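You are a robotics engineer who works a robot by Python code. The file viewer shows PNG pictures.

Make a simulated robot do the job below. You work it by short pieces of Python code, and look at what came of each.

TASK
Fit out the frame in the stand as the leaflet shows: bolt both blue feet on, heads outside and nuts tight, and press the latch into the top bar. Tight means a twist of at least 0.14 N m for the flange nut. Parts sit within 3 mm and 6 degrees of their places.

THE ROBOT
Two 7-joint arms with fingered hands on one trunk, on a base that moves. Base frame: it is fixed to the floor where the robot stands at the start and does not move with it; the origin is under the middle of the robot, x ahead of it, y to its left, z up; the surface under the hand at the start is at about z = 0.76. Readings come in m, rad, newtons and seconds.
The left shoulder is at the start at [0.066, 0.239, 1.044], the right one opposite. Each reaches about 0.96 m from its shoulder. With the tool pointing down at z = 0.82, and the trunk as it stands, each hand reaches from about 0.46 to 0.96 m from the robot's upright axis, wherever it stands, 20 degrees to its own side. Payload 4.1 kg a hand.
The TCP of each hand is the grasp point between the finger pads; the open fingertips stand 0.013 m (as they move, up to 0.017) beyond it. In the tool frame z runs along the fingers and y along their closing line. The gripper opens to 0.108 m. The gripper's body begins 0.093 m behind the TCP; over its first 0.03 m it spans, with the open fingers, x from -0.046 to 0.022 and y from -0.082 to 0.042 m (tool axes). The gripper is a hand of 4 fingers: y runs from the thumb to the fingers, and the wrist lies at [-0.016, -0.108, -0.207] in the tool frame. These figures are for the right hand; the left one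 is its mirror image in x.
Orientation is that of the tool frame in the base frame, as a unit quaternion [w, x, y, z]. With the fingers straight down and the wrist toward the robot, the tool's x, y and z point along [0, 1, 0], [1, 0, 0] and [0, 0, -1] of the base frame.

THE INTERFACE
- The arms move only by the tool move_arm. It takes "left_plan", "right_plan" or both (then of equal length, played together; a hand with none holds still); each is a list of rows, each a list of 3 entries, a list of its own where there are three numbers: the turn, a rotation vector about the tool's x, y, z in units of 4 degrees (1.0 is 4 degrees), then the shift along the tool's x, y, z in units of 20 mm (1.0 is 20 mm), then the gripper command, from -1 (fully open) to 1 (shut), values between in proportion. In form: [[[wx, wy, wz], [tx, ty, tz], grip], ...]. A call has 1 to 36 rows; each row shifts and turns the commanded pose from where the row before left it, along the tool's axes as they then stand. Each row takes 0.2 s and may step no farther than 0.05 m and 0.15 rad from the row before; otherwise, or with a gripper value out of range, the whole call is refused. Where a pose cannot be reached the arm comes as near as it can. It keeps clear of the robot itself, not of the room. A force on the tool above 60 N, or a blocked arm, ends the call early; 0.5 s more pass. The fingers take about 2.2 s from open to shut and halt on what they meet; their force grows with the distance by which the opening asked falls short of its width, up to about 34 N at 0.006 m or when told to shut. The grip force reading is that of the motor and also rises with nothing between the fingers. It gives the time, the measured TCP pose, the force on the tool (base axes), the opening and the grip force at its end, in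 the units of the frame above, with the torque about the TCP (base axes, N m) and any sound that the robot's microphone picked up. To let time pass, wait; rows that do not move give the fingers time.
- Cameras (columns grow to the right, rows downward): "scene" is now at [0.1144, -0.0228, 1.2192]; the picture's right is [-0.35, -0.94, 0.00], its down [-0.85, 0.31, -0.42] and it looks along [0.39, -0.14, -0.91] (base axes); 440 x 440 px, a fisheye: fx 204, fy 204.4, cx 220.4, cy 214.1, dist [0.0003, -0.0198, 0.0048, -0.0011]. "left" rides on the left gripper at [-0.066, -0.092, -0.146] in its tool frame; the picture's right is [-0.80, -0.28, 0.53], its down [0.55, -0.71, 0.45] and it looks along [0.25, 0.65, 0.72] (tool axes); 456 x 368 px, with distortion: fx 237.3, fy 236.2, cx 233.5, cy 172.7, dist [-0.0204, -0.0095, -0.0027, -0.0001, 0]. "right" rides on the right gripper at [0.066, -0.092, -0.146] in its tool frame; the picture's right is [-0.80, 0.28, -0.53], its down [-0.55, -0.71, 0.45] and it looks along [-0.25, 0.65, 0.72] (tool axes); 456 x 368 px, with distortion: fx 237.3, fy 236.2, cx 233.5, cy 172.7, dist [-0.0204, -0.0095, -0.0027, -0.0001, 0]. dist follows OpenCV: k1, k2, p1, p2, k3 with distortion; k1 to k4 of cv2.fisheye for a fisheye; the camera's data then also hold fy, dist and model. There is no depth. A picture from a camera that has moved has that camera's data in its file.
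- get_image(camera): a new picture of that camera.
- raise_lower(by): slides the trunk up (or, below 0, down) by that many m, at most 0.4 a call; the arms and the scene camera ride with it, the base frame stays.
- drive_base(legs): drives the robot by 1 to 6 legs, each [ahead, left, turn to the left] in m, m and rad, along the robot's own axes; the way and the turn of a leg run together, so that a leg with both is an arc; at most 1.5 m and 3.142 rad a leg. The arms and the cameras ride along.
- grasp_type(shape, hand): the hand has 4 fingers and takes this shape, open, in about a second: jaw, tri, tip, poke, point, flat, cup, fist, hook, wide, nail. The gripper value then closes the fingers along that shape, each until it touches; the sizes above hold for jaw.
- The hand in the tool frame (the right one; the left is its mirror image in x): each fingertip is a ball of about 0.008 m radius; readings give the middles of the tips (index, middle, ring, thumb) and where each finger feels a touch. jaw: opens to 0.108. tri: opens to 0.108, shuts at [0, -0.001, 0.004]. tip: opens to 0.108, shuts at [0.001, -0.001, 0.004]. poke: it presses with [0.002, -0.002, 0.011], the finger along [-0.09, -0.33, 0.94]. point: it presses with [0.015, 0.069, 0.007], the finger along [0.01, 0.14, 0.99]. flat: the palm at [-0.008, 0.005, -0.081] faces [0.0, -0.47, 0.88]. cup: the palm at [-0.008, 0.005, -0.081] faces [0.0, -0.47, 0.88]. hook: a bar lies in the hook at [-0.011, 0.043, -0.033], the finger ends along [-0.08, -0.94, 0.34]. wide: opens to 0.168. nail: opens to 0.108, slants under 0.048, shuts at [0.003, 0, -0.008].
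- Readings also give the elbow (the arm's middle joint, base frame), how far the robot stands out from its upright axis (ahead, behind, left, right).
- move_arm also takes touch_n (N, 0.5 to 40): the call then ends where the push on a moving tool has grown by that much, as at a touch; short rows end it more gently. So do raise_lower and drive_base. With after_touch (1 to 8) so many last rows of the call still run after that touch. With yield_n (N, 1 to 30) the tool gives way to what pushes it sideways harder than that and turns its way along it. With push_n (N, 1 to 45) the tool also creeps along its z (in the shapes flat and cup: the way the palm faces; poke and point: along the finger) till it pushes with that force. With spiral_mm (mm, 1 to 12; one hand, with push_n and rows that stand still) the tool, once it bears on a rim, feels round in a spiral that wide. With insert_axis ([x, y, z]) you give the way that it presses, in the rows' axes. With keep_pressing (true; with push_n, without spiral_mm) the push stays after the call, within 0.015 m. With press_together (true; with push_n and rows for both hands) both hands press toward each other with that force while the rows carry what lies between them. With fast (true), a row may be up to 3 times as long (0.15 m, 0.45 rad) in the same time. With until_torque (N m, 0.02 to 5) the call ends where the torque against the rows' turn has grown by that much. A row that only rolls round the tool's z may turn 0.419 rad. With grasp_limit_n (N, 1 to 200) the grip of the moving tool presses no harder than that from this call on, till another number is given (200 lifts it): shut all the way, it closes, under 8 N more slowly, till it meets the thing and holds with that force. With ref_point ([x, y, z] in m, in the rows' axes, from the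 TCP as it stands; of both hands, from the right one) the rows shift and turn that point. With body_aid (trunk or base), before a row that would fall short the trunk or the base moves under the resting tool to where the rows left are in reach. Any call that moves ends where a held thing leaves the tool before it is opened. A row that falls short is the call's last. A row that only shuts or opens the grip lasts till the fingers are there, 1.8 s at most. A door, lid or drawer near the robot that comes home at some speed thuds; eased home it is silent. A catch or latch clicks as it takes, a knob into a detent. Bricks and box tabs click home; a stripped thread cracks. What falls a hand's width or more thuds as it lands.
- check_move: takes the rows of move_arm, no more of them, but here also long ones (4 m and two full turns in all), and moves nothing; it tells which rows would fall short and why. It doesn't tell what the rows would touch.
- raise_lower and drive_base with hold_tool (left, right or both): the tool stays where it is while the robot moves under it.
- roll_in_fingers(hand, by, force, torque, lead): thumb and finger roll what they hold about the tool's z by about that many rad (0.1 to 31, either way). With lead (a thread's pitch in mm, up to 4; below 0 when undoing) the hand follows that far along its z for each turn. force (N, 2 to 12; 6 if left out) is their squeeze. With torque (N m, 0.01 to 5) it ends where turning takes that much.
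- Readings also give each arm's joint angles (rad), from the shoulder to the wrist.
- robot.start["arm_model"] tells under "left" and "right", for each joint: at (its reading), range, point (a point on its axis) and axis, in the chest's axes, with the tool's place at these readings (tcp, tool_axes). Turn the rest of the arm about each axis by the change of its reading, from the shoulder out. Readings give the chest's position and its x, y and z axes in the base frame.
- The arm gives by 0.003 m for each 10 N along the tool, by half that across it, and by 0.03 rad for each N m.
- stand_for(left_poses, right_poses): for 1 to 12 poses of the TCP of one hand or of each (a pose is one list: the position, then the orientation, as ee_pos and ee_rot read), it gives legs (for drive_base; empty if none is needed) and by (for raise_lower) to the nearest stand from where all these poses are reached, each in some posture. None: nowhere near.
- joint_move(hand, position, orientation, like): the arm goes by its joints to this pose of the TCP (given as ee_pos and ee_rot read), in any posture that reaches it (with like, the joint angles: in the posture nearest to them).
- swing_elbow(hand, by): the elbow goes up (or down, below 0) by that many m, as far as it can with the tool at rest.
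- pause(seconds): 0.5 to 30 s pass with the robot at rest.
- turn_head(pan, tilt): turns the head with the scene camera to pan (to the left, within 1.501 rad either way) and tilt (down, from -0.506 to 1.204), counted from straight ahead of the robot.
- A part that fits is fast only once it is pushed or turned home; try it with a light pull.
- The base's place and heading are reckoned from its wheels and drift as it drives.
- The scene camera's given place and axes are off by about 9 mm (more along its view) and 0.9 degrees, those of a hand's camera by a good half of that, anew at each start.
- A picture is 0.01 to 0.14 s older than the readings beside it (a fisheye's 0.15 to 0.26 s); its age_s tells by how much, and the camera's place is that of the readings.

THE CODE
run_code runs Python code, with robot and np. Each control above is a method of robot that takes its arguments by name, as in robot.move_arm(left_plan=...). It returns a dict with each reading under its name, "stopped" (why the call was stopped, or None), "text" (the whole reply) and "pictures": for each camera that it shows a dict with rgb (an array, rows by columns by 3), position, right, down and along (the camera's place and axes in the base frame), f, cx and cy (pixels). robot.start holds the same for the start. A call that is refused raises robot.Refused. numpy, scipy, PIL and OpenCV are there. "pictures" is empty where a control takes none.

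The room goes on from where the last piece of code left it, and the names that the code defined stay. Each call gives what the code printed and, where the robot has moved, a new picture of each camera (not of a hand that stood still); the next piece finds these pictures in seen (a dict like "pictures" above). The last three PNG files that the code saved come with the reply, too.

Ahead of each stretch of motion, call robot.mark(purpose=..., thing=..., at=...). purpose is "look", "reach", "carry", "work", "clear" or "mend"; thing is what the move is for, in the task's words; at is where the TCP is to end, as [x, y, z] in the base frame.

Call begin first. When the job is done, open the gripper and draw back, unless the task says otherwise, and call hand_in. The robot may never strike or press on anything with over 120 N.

Request:
begin()

```text
The code runs in /workdir/runs/start0.
t: 0.0
left_ee_pos: [0.4338, 0.4833, 0.9633]
left_ee_rot: [-0.001, 0.707, 0.707, -0.001]
left_force: [-1.0, 0.0, -0.3]
left_torque: [-0.01, 0.01, -0.01]
left_finger_gap: 0.1077
left_grip_force: 0.1
left_shape: jaw
left_fingertips: [[-0.0092, 0.0608, 0.0037], [0.0097, 0.0622, 0.0038], [0.028, 0.0614, 0.0004], [0.0074, -0.0613, 0.0021]]
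left_joint angles: [-0.201, 1.377, 0.702, 2.389, 1.408, -1.541, 0.641]
left_elbow: [0.0572, 0.6181, 0.99]
right_ee_pos: [0.5537, -0.5148, 1.0524]
right_ee_rot: [0.0, 0.707, 0.707, 0.0]
right_force: [0.4, -0.6, -0.9]
right_torque: [0.02, 0.03, 0.03]
right_finger_gap: 0.1078
right_grip_force: 0.0
right_shape: jaw
right_fingertips: [[0.0094, 0.0605, 0.0041], [-0.0104, 0.0622, 0.0045], [-0.0281, 0.0613, 0.0002], [-0.0078, -0.0612, 0.0027]]
right_joint angles: [0.541, 1.501, 0.096, 1.95, 1.44, -1.592, 0.517]
right_elbow: [0.1791, -0.6131, 1.0562]
trunk travel left (down, up): [-0.55, 0.39]
robot x, y, heading: [0.0009, 0.0012, -0.001]
stands out: [0.636, 0.289, 0.695, 0.684]
chest position: [0.0023, 0.0005, 1.0429]
chest axes: [[1.0, 0.0, -0.0023], [0.0, 1.0, 0.0001], [0.0023, -0.0001, 1.0]]
head pan, tilt: [-0.354, 1.14]
at 0 s; pictures: scene, right, left
```

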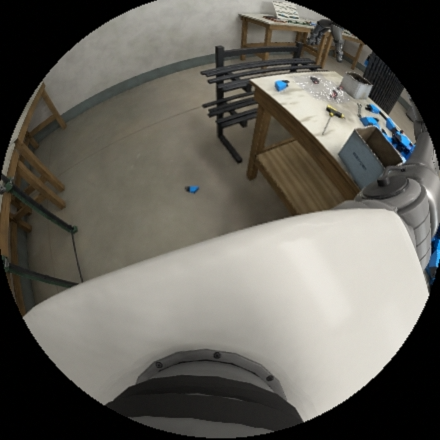

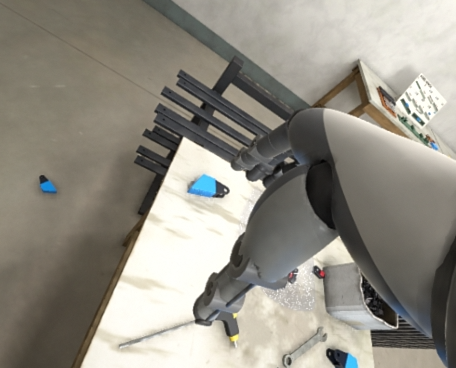

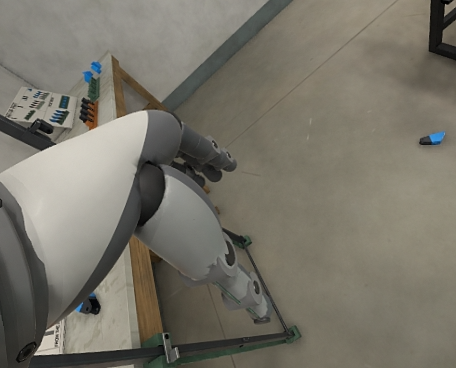

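```python
import numpy as np, cv2, os
from PIL import Image
print(os.getcwd())
s=robot.start
for k,v in s.items():
    if k not in('pictures','text'): print(k, v)
for c,p in s['pictures'].items():
    print(c,{k:v for k,v in p.items() if k!='rgb'})
def save(p,name,sc=2,crop=None):
    a=p['rgb'] if isinstance(p,dict) else p
    if crop: a=a[crop[1]:crop[3],crop[0]:crop[2]]
    Image.fromarray(np.asarray(a).astype(np.uint8)).resize((int(a.shape[1]*sc),int(a.shape[0]*sc)),Image.LANCZOS).save(name)
for c in ['scene','left','right']: save(s['pictures'][c],f'{c}0.png',2.5)
print([m for m in dir(robot) if not m.startswith('_')])
```

```text
/workdir/runs/start0
stopped None
t 0.0
left_ee_pos [0.4338, 0.4833, 0.9633]
left_ee_rot [-0.001, 0.707, 0.707, -0.001]
left_force [-1.0, 0.0, -0.3]
left_torque [-0.01, 0.01, -0.01]
left_finger_gap 0.1077
left_grip_force 0.1
left_shape jaw
left_fingertips [[-0.0092, 0.0608, 0.0037], [0.0097, 0.0622, 0.0038], [0.028, 0.0614, 0.0004], [0.0074, -0.0613, 0.0021]]
left_joint angles [-0.201, 1.377, 0.702, 2.389, 1.408, -1.541, 0.641]
left_elbow [0.0572, 0.6181, 0.99]
right_ee_pos [0.5537, -0.5148, 1.0524]
right_ee_rot [0.0, 0.707, 0.707, 0.0]
right_force [0.4, -0.6, -0.9]
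right_torque [0.02, 0.03, 0.03]
right_finger_gap 0.1078
right_grip_force 0.0
right_shape jaw
right_fingertips [[0.0094, 0.0605, 0.0041], [-0.0104, 0.0622, 0.0045], [-0.0281, 0.0613, 0.0002], [-0.0078, -0.0612, 0.0027]]
right_joint angles [0.541, 1.501, 0.096, 1.95, 1.44, -1.592, 0.517]
right_elbow [0.1791, -0.6131, 1.0562]
trunk travel left (down, up) [-0.55, 0.39]
robot x, y, heading [0.0009, 0.0012, -0.001]
stands out [0.636, 0.289, 0.695, 0.684]
chest position [0.0023, 0.0005, 1.0429]
chest axes [[1.0, 0.0, -0.0023], [0.0, 1.0, 0.0001], [0.0023, -0.0001, 1.0]]
head pan, tilt [-0.354, 1.14]
arm_model {'left': {'at': [-0.20019, 1.37759, 0.7018, 2.38901, 1.40813, -1.54165, 0.63966], 'range': [[-1.15192, 2.96706], [-0.40143, 2.56563], [-2.56563, 2.56563], [0.03491, 2.51327], [-2.86234, 2.86234], [-2.00713, 2.00713], [-3.00197, 3.00197]], 'point': [[0.0676, 0.1657, 0.0004], [0.0633, 0.2392, 0.0008], [0.0525, 0.3516, -0.0202], [0.0546, 0.6193, -0.0542], [0.1417, 0.5813, 0.0017], [0.3201, 0.4997, 0.1288], [0.3533, 0.4997, 0.085]], 'axis': [[0.0007, -0.9554, -0.2955], [0.9805, 0.0587, -0.1877], [0.0937, -0.9786, 0.1832], [0.5009, -0.1127, -0.8581], [-0.6565, 0.5966, -0.4616], [-0.4754, -0.8023, -0.3609], [-0.6045, -0.0001, 0.7966]], 'slides': [False, False, False, False, False, False, False], 'tcp': [0.429, 0.4835, -0.0778], 'tool_axes': [[-0.0001, 1.0, 0.0], [1.0, 0.0001, 0.0034], [0.0034, 0.0, -1.0]]}, 'right': {'at': [0.54192, 1.50081, 0.09599, 1.94883, 1.44025, -1.59191, 0.51732], 'range': [[-1.15192, 2.96706], [-0.40143, 2.56563], [-2.56563, 2.56563], [0.03491, 2.51327], [-2.86234, 2.86234], [-2.00713, 2.00713], [-3.00197, 3.00197]], 'point': [[0.0676, -0.1656, 0.0005], [0.0788, -0.2383, 0.0035], [0.1003, -0.3511, 0.0012], [0.1757, -0.6099, 0.014], [0.2623, -0.5849, 0.0774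], [0.4405, -0.5307, 0.2186], [0.4738, -0.5307, 0.1748]], 'axis': [[-0.0007, -0.9553, 0.2956], [-0.8556, -0.1524, -0.4947], [0.1866, -0.9822, -0.02], [-0.5626, -0.1235, 0.8175], [0.6797, 0.4938, 0.5423], [0.3935, -0.8695, 0.2986], [0.6046, 0.0, -0.7966]], 'slides': [False, False, False, False, False, False, False], 'tcp': [0.5495, -0.5145, 0.012], 'tool_axes': [[0.0005, 1.0, 0.0004], [1.0, -0.0005, 0.0035], [0.0035, 0.0004, -1.0]]}}
scene {'position': array([ 0.1144, -0.0228,  1.2192]), 'right': array([-3.464e-01, -9.381e-01,  7.000e-04]), 'down': array([-0.8532,  0.3148, -0.416 ]), 'along': array([ 0.39  , -0.1447, -0.9094]), 'f': 204.0, 'cx': 220.4, 'cy': 214.1, 'fy': 204.4, 'dist': array([ 0.0003, -0.0198,  0.0048, -0.0011]), 'model': 'fisheye', 'age_s': 0.223}
right {'position': array([ 0.4633, -0.4487,  1.1993]), 'right': array([ 0.282 , -0.7995,  0.5303]), 'down': array([-0.7065, -0.547 , -0.449 ]), 'along': array([ 0.6491, -0.248 , -0.7192]), 'f': 237.3, 'cx': 233.5, 'cy': 172.7, 'fy': 236.2, 'dist': array([-0.0204, -0.0095, -0.0027, -0.0001,  0.    ]), 'model': 'radial', 'age_s': 0.025}
left {'position': array([0.3413, 0.4174, 1.1094]), 'right': array([-0.2831, -0.7978, -0.5323]), 'down': array([-0.7064,  0.5489, -0.4469]), 'along': array([ 0.6488,  0.2495, -0.719 ]), 'f': 237.3, 'cx': 233.5, 'cy': 172.7, 'fy': 236.2, 'dist': array([-0.0204, -0.0095, -0.0027, -0.0001,  0.    ]), 'model': 'radial', 'age_s': 0.023}
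['Refused', 'start']
at 0 s; pictures: scene0.png, left0.png, right0.png
```

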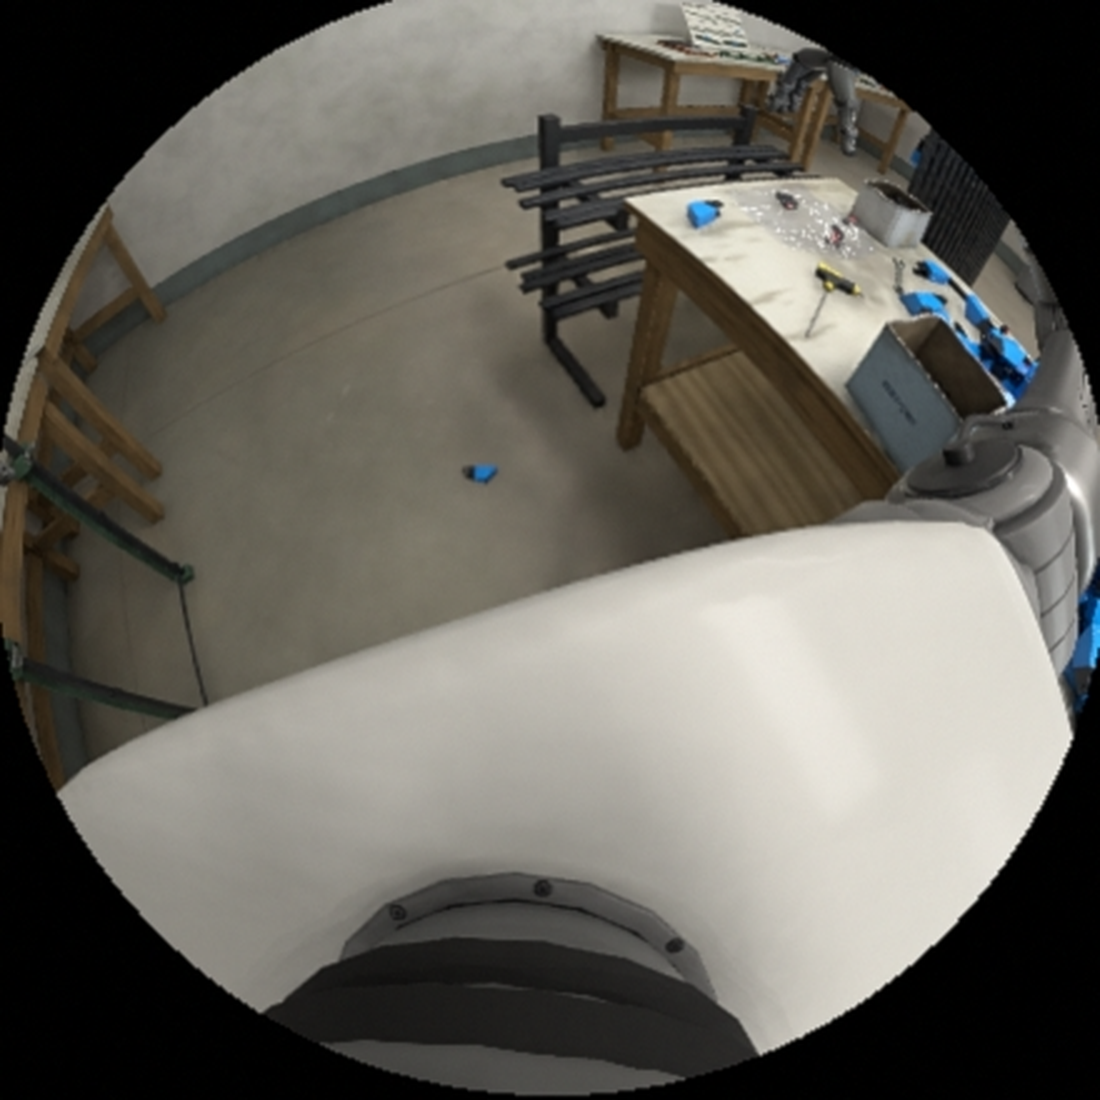

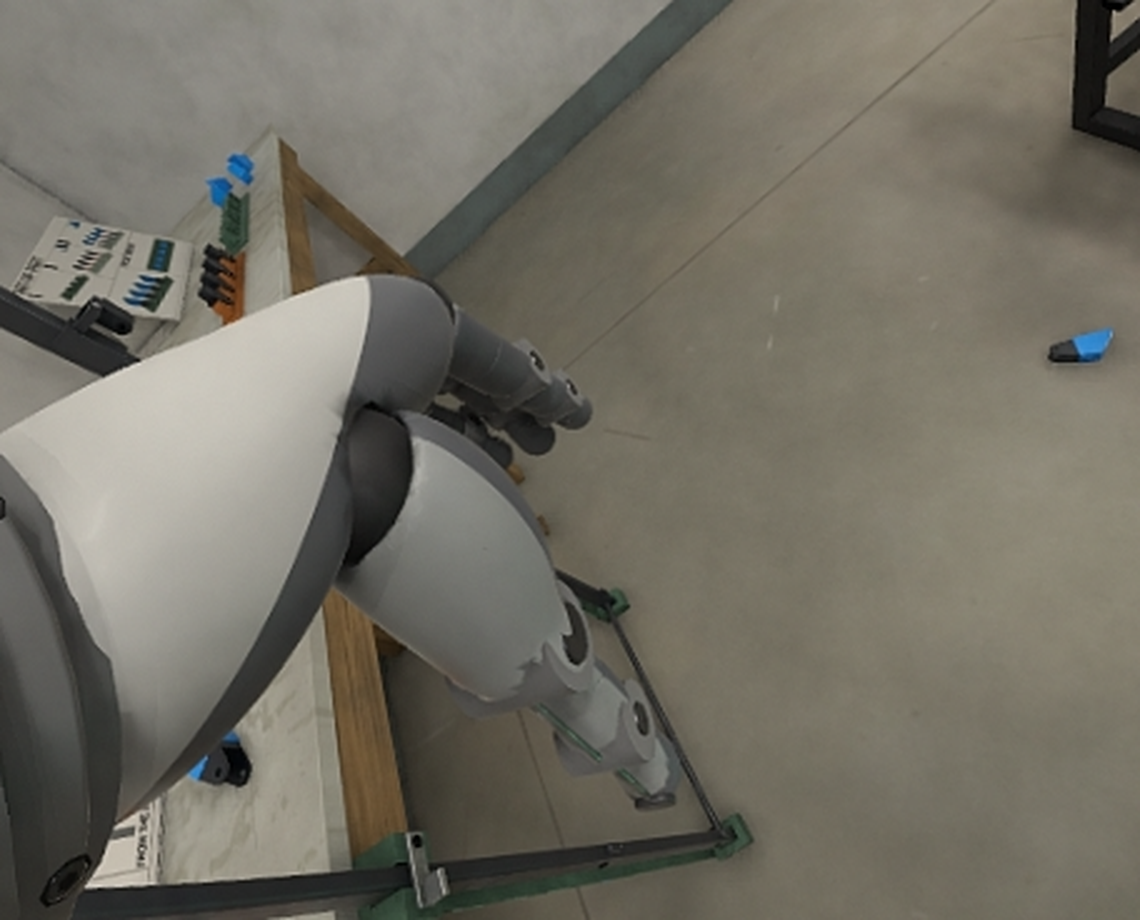

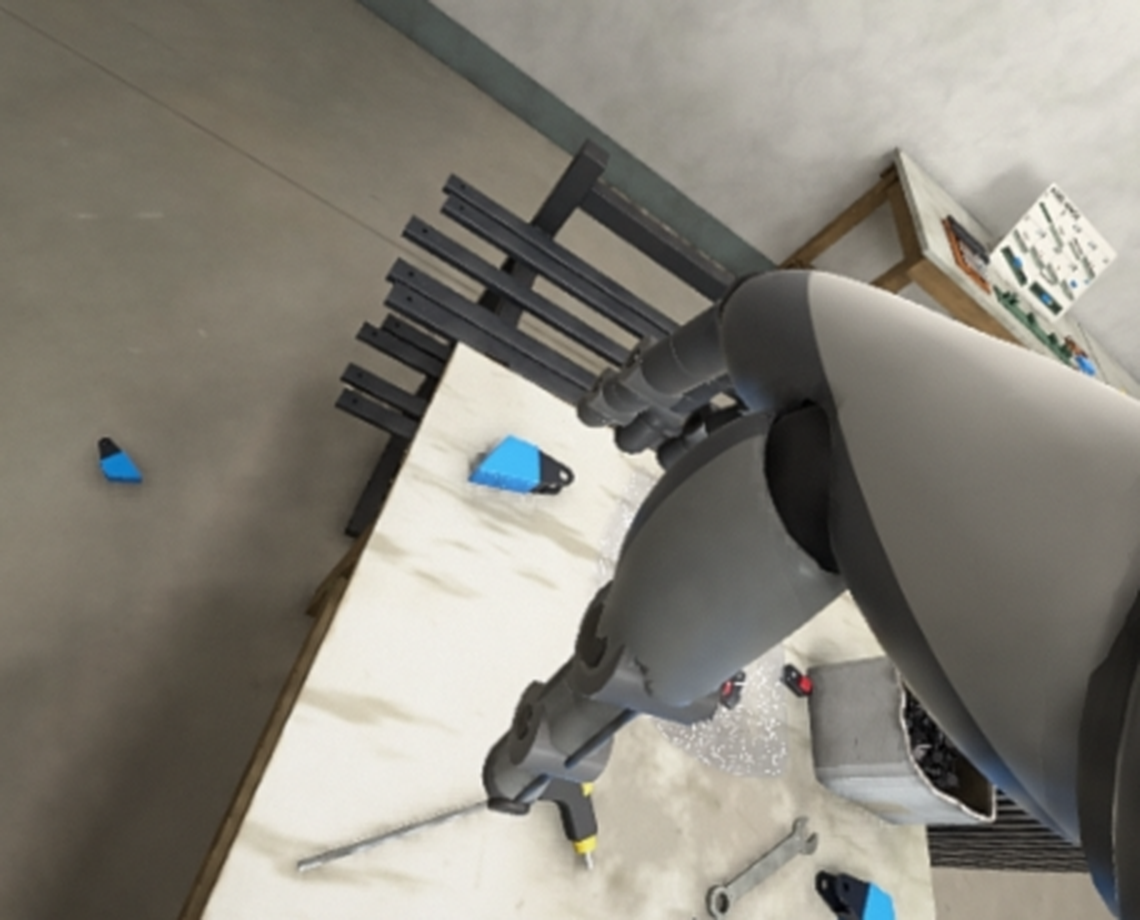

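```python
robot.mark(purpose="look", thing="frame in the stand and leaflet", at=[0.4338,0.4833,0.9633])
r=robot.turn_head(pan=1.1,tilt=0.35)
print(r['text'])
p=robot.get_image(camera='scene')
print(p.keys())
save(p['pictures']['scene'],'a.png',2.5)
```

```text
t: 2.0
left_ee_pos: [0.4339, 0.4836, 0.9635]
left_ee_rot: [-0.001, 0.707, 0.707, -0.001]
left_force: [-0.3, 0.2, -0.2]
left_torque: [0.0, 0.01, 0.03]
left_finger_gap: 0.1077
left_grip_force: 0.0
left_shape: jaw
left_fingertips: [[-0.0092, 0.0608, 0.0037], [0.0097, 0.0622, 0.0038], [0.028, 0.0614, 0.0004], [0.0074, -0.0613, 0.0021]]
left_joint angles: [-0.199, 1.379, 0.702, 2.388, 1.41, -1.543, 0.639]
left_elbow: [0.0572, 0.6181, 0.99]
right_ee_pos: [0.554, -0.5144, 1.0526]
right_ee_rot: [0.0, 0.707, 0.707, 0.0]
right_force: [0.3, 0.7, 0.7]
right_torque: [-0.02, -0.03, 0.04]
right_finger_gap: 0.1078
right_grip_force: 0.1
right_shape: jaw
right_fingertips: [[0.0094, 0.0605, 0.0041], [-0.0104, 0.0622, 0.0045], [-0.0281, 0.0613, 0.0002], [-0.0078, -0.0612, 0.0027]]
right_joint angles: [0.546, 1.501, 0.093, 1.948, 1.44, -1.593, 0.518]
right_elbow: [0.1779, -0.6082, 1.0579]
trunk travel left (down, up): [-0.55, 0.39]
robot x, y, heading: [0.0009, 0.0012, -0.001]
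stands out: [0.636, 0.289, 0.695, 0.684]
chest position: [0.0023, 0.0006, 1.0429]
chest axes: [[1.0, 0.0, -0.0023], [0.0, 1.0, 0.0], [0.0023, 0.0, 1.0]]
head pan, tilt: [1.101, 0.353]
dict_keys(['stopped', 'text', 'taken', 'pictures'])
at 2 s; pictures: scene, a.png
```

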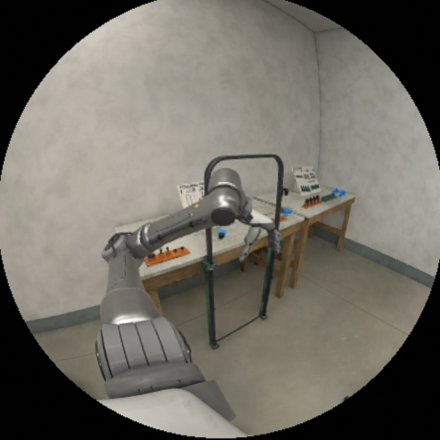

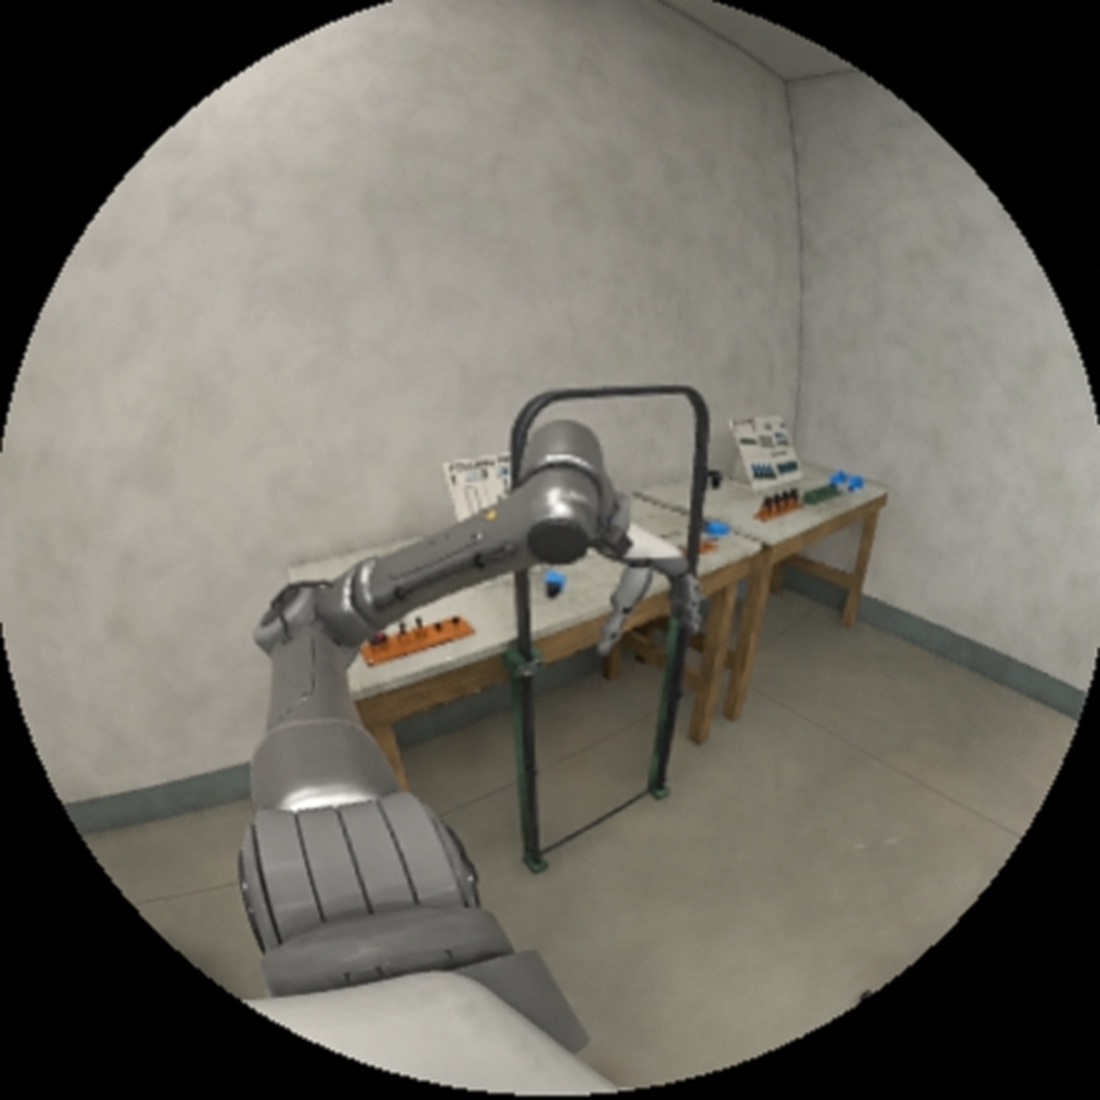

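```python
from scipy.spatial.transform import Rotation as Rot
from scipy.optimize import least_squares
np.set_printoptions(precision=4,suppress=True,linewidth=150)
def K(p): return np.array([[p['f'],0,p['cx']],[0,p.get('fy',p['f']),p['cy']],[0,0,1.]])
def camR(p):
    R=np.array([p['right'],p['down'],p['along']],float).T
    u,_,vt=np.linalg.svd(R); return u@vt
def ray(p,u,v):
    pt=np.array([[[u,v]]],float)
    if p['model']=='fisheye':
        x=(u-p['cx'])/p['f']; y=(v-p['cy'])/p['fy']; rd=np.hypot(x,y); th=rd
        k=p['dist']
        for _ in range(30):
            t2=th*th
            f=th*(1+k[0]*t2+k[1]*t2**2+k[2]*t2**3+k[3]*t2**4)-rd
            df=1+3*k[0]*t2+5*k[1]*t2**2+7*k[2]*t2**3+9*k[3]*t2**4
            th-=f/df
        d=np.array([np.sin(th)*x/max(rd,1e-9),np.sin(th)*y/max(rd,1e-9),np.cos(th)])
    else:
        q=cv2.undistortPointsIter(pt,K(p),np.array(p['dist'],float),None,None,(3,50,1e-9))[0,0]
        d=np.array([q[0],q[1],1.]); d/=np.linalg.norm(d)
    return camR(p)@d
def proj(p,X):
    X=np.atleast_2d(np.array(X,float)); c=(X-p['position'])@camR(p)
    k=p['dist']
    if p['model']=='fisheye':
        r=np.hypot(c[:,0],c[:,1]); th=np.arctan2(r,c[:,2]); t2=th*th
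        rd=th*(1+k[0]*t2+k[1]*t2**2+k[2]*t2**3+k[3]*t2**4)
        x=rd*c[:,0]/np.maximum(r,1e-12); y=rd*c[:,1]/np.maximum(r,1e-12)
    else:
        a=c[:,0]/c[:,2]; b=c[:,1]/c[:,2]; r2=a*a+b*b
        g=1+k[0]*r2+k[1]*r2*r2+k[4]*r2**3
        x=a*g+2*k[2]*a*b+k[3]*(r2+2*a*a); y=b*g+k[2]*(r2+2*b*b)+2*k[3]*a*b
    o=np.c_[x*p['f']+p['cx'],y*p['fy']+p['cy']]
    return o[0] if len(o)==1 else o
def onplane(p,u,v,val,ax=2):
    d=ray(p,u,v); t=(val-p['position'][ax])/d[ax]; return p['position']+t*d
def tri(obs):
    A=np.zeros((3,3)); b=np.zeros(3)
    for p,u,v in obs:
        d=ray(p,u,v); M=np.eye(3)-np.outer(d,d); A+=M; b+=M@p['position']
    X=np.linalg.solve(A,b)
    return X,[np.round(proj(p,X)-[u,v],1) for p,u,v in obs]
def pic(c): return robot.get_image(camera=c)['pictures'][c]
S1=p['pictures']['scene']; L0=robot.start['pictures']['left']; S0=robot.start['pictures']['scene']; R0=robot.start['pictures']['right']
def z(x): return (x+0.5)/2.5-0.5
for n,(u,v) in dict(footL=(536,862),footR=(658,792)).items(): print(n,onplane(S1,z(u),z(v),0.01))
for n,(u,v) in dict(footL=(733,835),footR=(610,603)).items(): print(n,onplane(L0,z(u),z(v),0.01))
for n,(u,v) in dict(trayL=(365,660),trayR=(472,628),foot1=(555,585),foot2=(716,530),benchedge=(360,700),be2=(765,545),leaf=(460,520)).items(): print(n,onplane(S1,z(u),z(v),0.76))
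print('floor foot',onplane(S0,z(482),z(473),0.01))
print('right bench',onplane(S0,z(625),z(198),0.76),onplane(S0,z(900),z(470),0.76))
save(S1,'a.png',6,(130,140,360,260))
```

```text
footL [0.4366 0.8591 0.01  ]
footR [0.8994 0.9189 0.01  ]
footL [0.4217 0.821  0.01  ]
footR [0.8859 0.8895 0.01  ]
trayL [0.1306 0.9353 0.76  ]
trayR [0.3595 0.967  0.76  ]
foot1 [0.6046 1.0719 0.76  ]
foot2 [1.2456 1.1851 0.76  ]
benchedge [0.1026 0.8138 0.76  ]
be2 [1.2906 1.0107 0.76  ]
leaf [0.5486 1.6539 0.76  ]
floor foot [ 0.8819 -0.0992  0.01  ]
right bench [ 0.9079 -0.4606  0.76  ] [ 0.2436 -0.5487  0.76  ]
at 2 s; pictures: a.png
```

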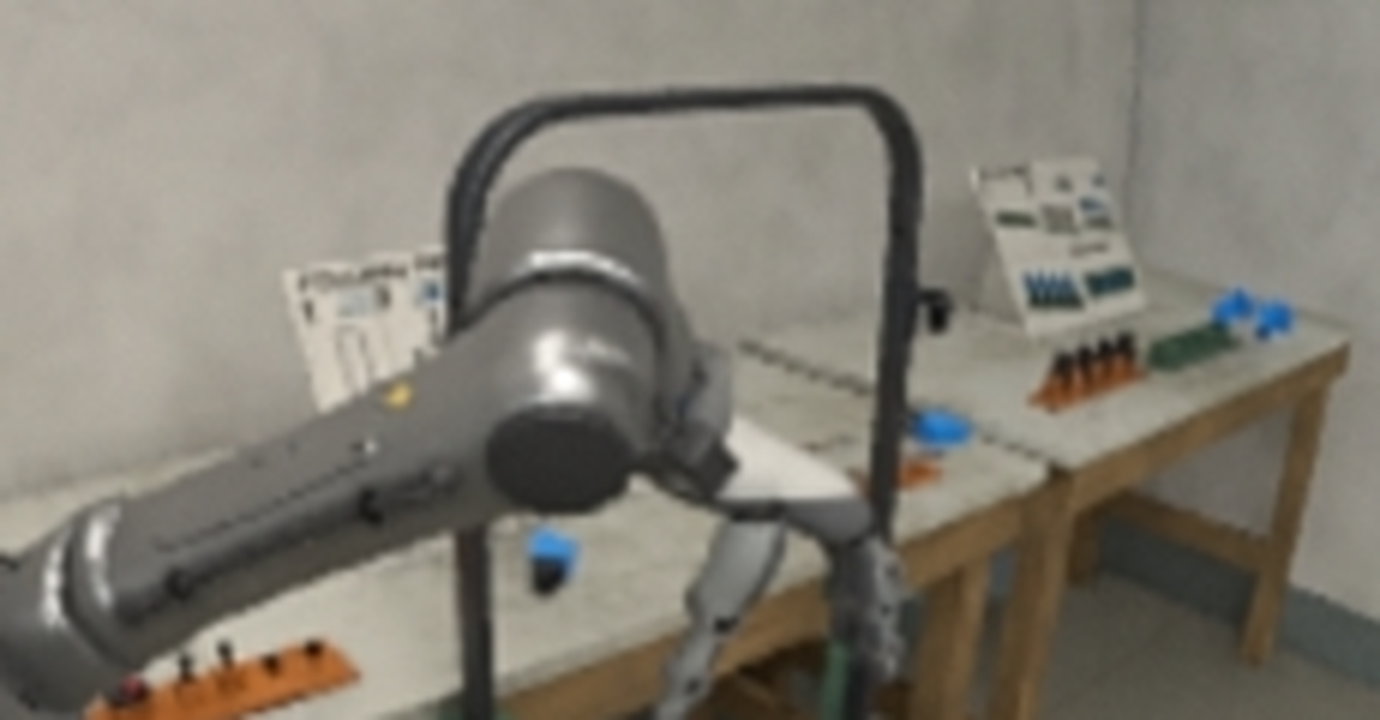

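```python
print('lug',tri([(S1,z(714),z(478)),(L0,z(108),z(315))]))
print('clampL',tri([(S1,z(528),z(665)),(L0,z(425),z(870))]))
print('clampL',tri([(S0,z(14),z(660)),(L0,z(425),z(870))]))
print('foot1',tri([(S1,z(553),z(590)),(L0,z(228),z(765))]))
print('footR',tri([(S1,z(658),z(792)),(L0,z(610),z(603)),(S0,z(185),z(574))]))
print('bench corner',tri([(S1,z(886),z(494)),(L0,z(278),z(135))]))
def onpl(p,u,v,P,n):
    d=ray(p,u,v); n=np.array(n,float); return p['position']+d*((np.array(P)-p['position'])@n)/(d@n)
n=[-np.sin(0.14),np.cos(0.14),0]
for nm,(u,v) in dict(topL=(550,398),topR=(690,390),postLhi=(518,450),postLlo=(525,650),postRhi=(702,430),postRlo=(680,660)).items(): print(nm,onpl(S1,z(u),z(v),[0.43,0.84,0],n))
save(L0,'a.png',6,(0,60,140,170))
```

```text
lug (array([0.9085, 0.871 , 1.0172]), [array([1.6, 3.2]), array([-10.4,  -0.2])])
clampL (array([0.4039, 0.7582, 0.7748]), [array([2.8, 1.9]), array([-6.7,  8.6])])
clampL (array([0.4183, 0.7846, 0.7328]), [array([ 0.2, -0.4]), array([-0.6,  1.3])])
foot1 (array([0.5236, 0.9046, 0.8254]), [array([1.7, 2.3]), array([-8.1,  4.3])])
footR (array([0.8785, 0.8803, 0.0395]), [array([1.2, 1.6]), array([-1. , -0.9]), array([-1.5,  1.2])])
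bench corner (array([2.22  , 1.0548, 0.7854]), [array([0.2, 2.3]), array([-3.8, -2. ])])
topL [0.4795 0.847  1.22  ]
topR [0.8296 0.8963 1.2266]
postLhi [0.4173 0.8382 1.1396]
postLlo [0.4211 0.8387 0.7641]
postRhi [0.8769 0.903  1.139 ]
postRlo [0.882  0.9037 0.5518]
at 2 s; pictures: a.png
```

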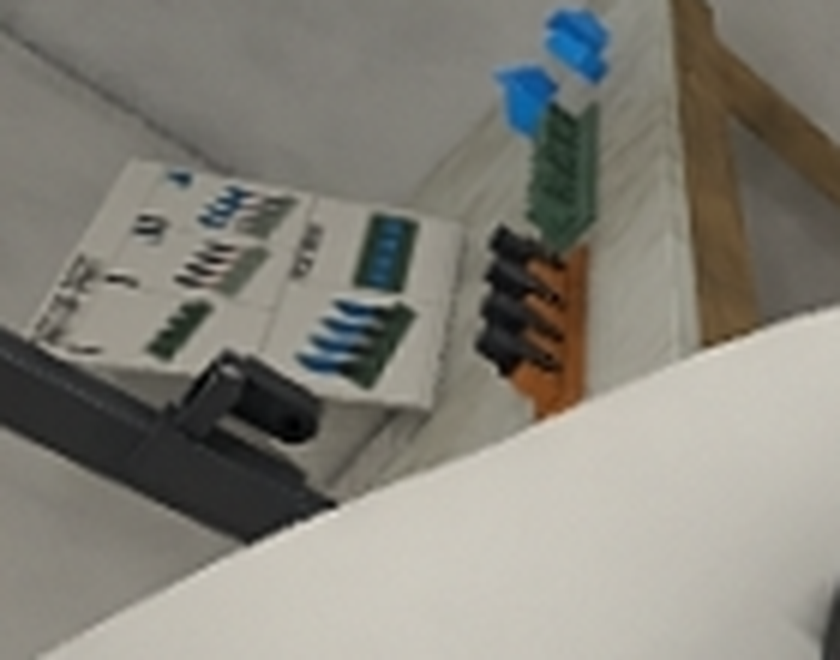

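```python
def twist(dx,dy,th):
    if abs(th)<1e-6: return [dx,dy,0.]
    V=np.array([[np.sin(th)/th,-(1-np.cos(th))/th],[(1-np.cos(th))/th,np.sin(th)/th]])
    a=np.linalg.solve(V,[dx,dy]); return [float(a[0]),float(a[1]),float(th)]
def short(r,keys=('t','stopped','left_ee_pos','left_ee_rot','left_force','left_finger_gap','right_ee_pos','right_ee_rot','right_force','right_finger_gap','robot x, y, heading','chest position','stands out')):
    for k in keys: print(k,r.get(k),end='; ')
    print()
robot.mark(purpose="look", thing="frame in the stand and the parts on the bench", at=[-0.14,0.37,0.96])
r=robot.drive_base(legs=[twist(0.40,0.0,1.71)])
short(r)
r=robot.turn_head(pan=-0.1,tilt=0.4)
S2=pic('scene'); L2=pic('left'); R2=pic('right')
save(S2,'a.png',2.5); save(R2,'b.png',2.5); save(L2,'c.png',2.5)
```

```text
t 6.5; stopped None; left_ee_pos [-0.1773, 0.3359, 0.9643]; left_ee_rot [0.0, -0.1, 0.995, -0.001]; left_force [-1.0, 0.4, 0.4]; left_finger_gap 0.1077; right_ee_pos [0.7773, 0.6512, 1.0518]; right_ee_rot [0.0, -0.099, 0.995, -0.002]; right_force [-0.8, 0.6, -0.6]; right_finger_gap 0.1078; robot x, y, heading [0.3853, 0.008, 1.768]; chest position [0.3831, 0.0105, 1.0431]; stands out [0.636, 0.289, 0.694, 0.685];
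at 8 s; pictures: scene, right, left, a.png, b.png, c.png
```

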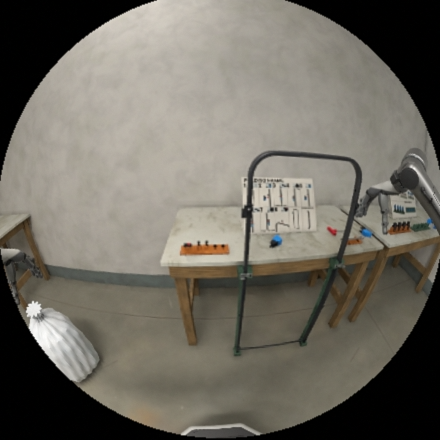

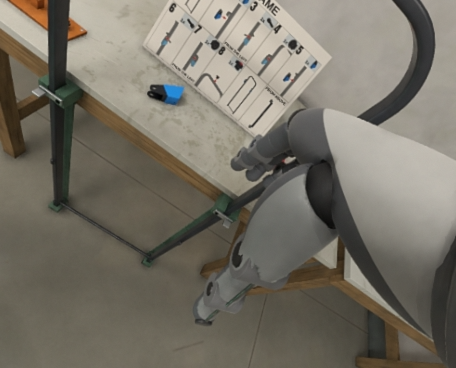

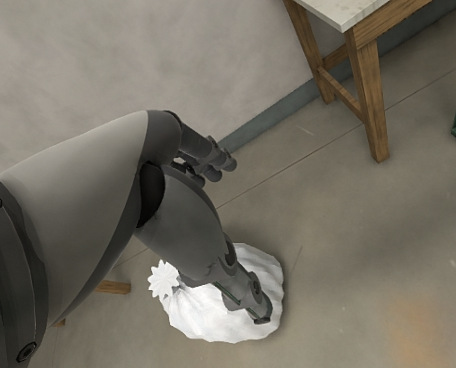

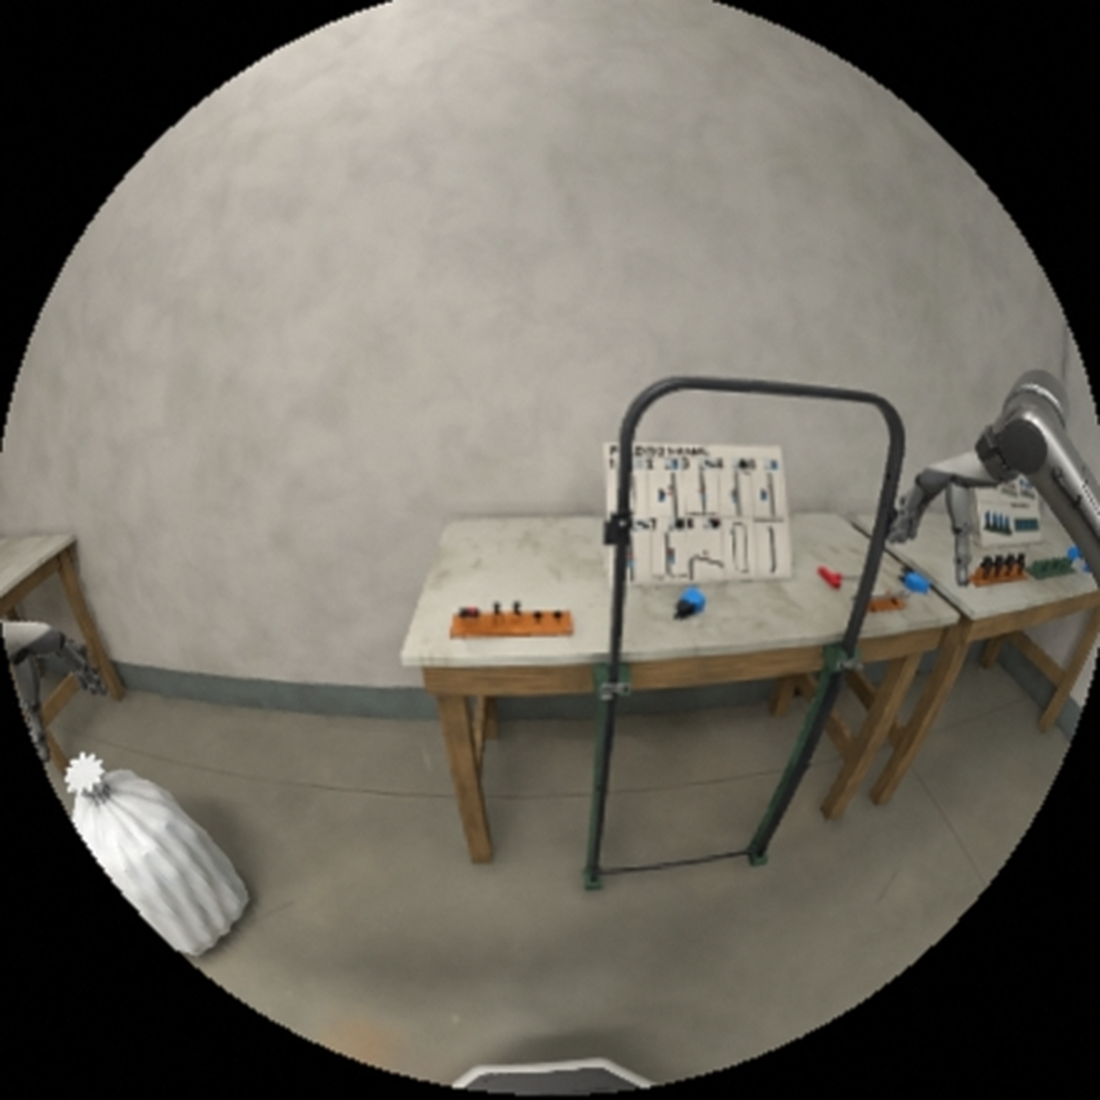

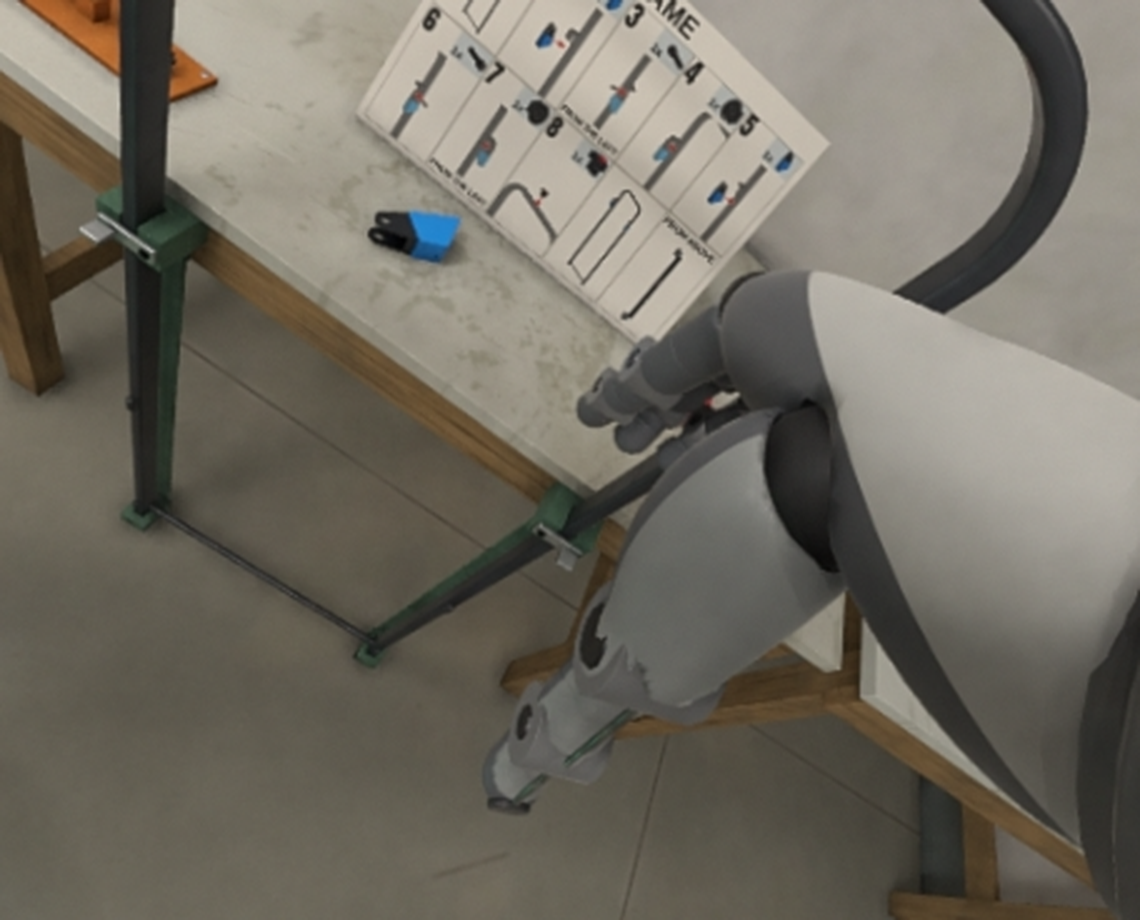

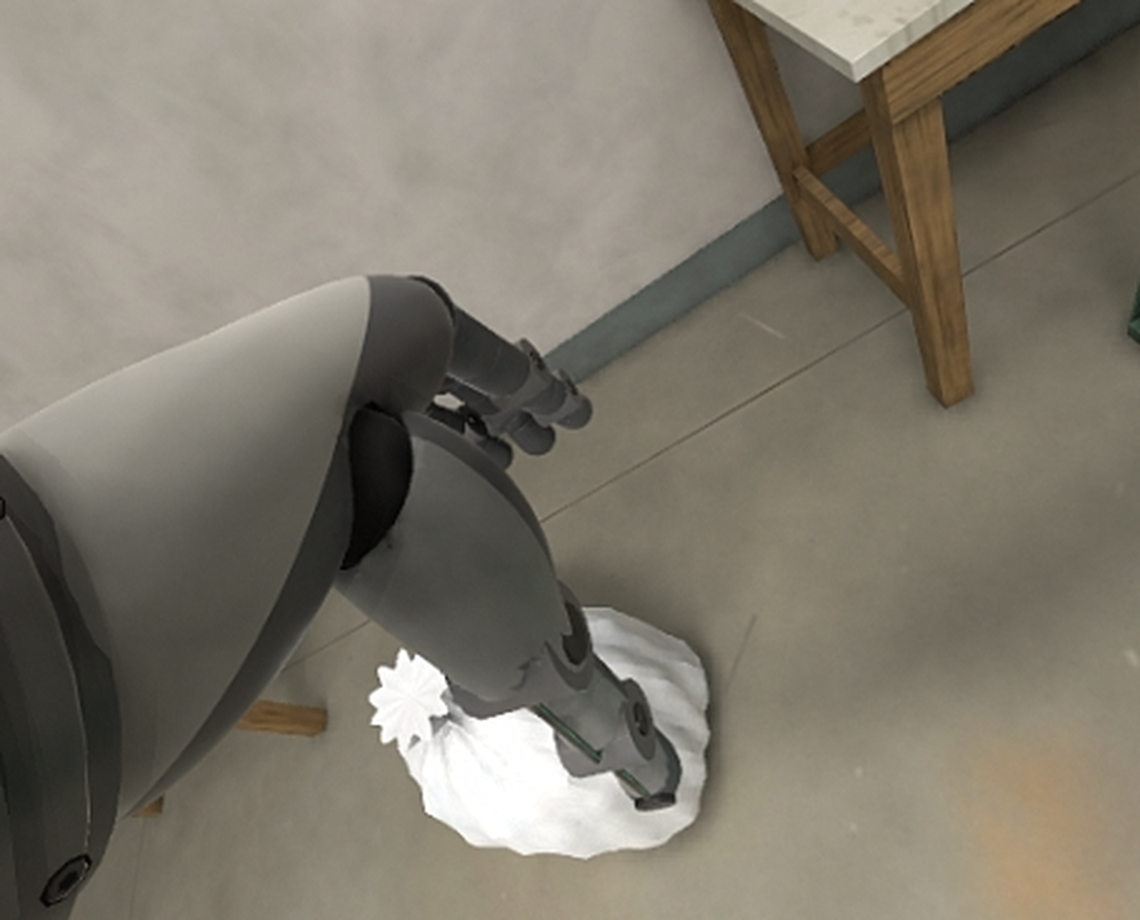

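```python
def avg(c,n=6):
    ps=[pic(c) for _ in range(n)]
    q=dict(ps[-1]); q['rgb']=np.mean([x['rgb'].astype(float) for x in ps],0); return q
R2=avg('right'); S2=avg('scene')
def view(p,target,fov=0.5,size=900,up=(0,0,1),name=None,gamma=1.0,asp=1.0):
    # virtual upright pinhole view looking at a 3D point
    d=np.array(target,float)-p['position']; d/=np.linalg.norm(d)
    rt=np.cross(d,up); rt/=np.linalg.norm(rt); dn=np.cross(d,rt)
    W=size; H=int(size*asp); f=W/2/np.tan(fov/2)
    uu,vv=np.meshgrid(np.arange(W)-W/2,np.arange(H)-H/2)
    D=d*f+uu[...,None]*rt+vv[...,None]*dn
    m=proj(p,p['position']+D.reshape(-1,3)/f).reshape(H,W,2).astype(np.float32)
    im=cv2.remap(p['rgb'].astype(np.float32),m[...,0],m[...,1],cv2.INTER_LANCZOS4)
    im=255*(np.clip(im,0,255)/255)**gamma
    q=dict(rgb=im,position=p['position'],right=rt,down=dn,along=d,f=f,fy=f,cx=W/2,cy=H/2,dist=np.zeros(5),model='radial')
    if name: Image.fromarray(im.astype(np.uint8)).save(name)
    return q
for nm,o in dict(BL=[(S2,z(632),z(584)),(R2,z(358),z(115))],TR=[(S2,z(779),z(447)),(R2,z(829),z(146))],foot=[(S2,z(690),z(603)),(R2,z(420),z(236))],clampL=[(S2,z(611),z(692)),(R2,z(98),z(232))],clampR=[(S2,z(850),z(667)),(R2,z(567),z(560))],trayR=[(S2,z(572),z(634)),(R2,z(217),z(81))],fL=[(S2,z(593),z(881)),(R2,z(138),z(517))],fR=[(S2,z(758),z(858)),(R2,z(368),z(657))]).items(): print(nm,tri(o))
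v=view(R2,R2['position']+ray(R2,z(590),z(120)),0.95,1300,name='a.png',asp=0.7)
v=view(S2,S2['position']+ray(S2,z(700),z(510)),0.5,1200,name='b.png',asp=0.8)
v=view(S2,S2['position']+ray(S2,z(700),z(580)),1.3,1400,name='c.png',asp=0.5)
```

```text
BL (array([0.432 , 1.0188, 0.82  ]), [array([0.4, 1.4]), array([ 0.9, -3.1])])
TR (array([0.7861, 1.3045, 1.0295]), [array([0.2, 2.9]), array([ 4.6, -5.6])])
foot (array([0.5471, 0.9903, 0.7936]), [array([1.1, 2.4]), array([ 1.2, -5.2])])
clampL (array([0.398 , 0.7895, 0.744 ]), [array([0.9, 1.9]), array([ 0.6, -4.3])])
clampR (array([0.8551, 0.8557, 0.7439]), [array([2. , 1.5]), array([-0.5, -5.4])])
trayR (array([0.3174, 0.9668, 0.7535]), [array([-0.5, -1.9]), array([-1.1,  4. ])])
fL (array([0.4068, 0.8021, 0.0844]), [array([1. , 1.2]), array([ 0.2, -2.5])])
fR (array([0.8358, 0.8545, 0.1041]), [array([0.9, 0.7]), array([-0.1, -2. ])])
at 8 s; pictures: a.png, b.png, c.png
```

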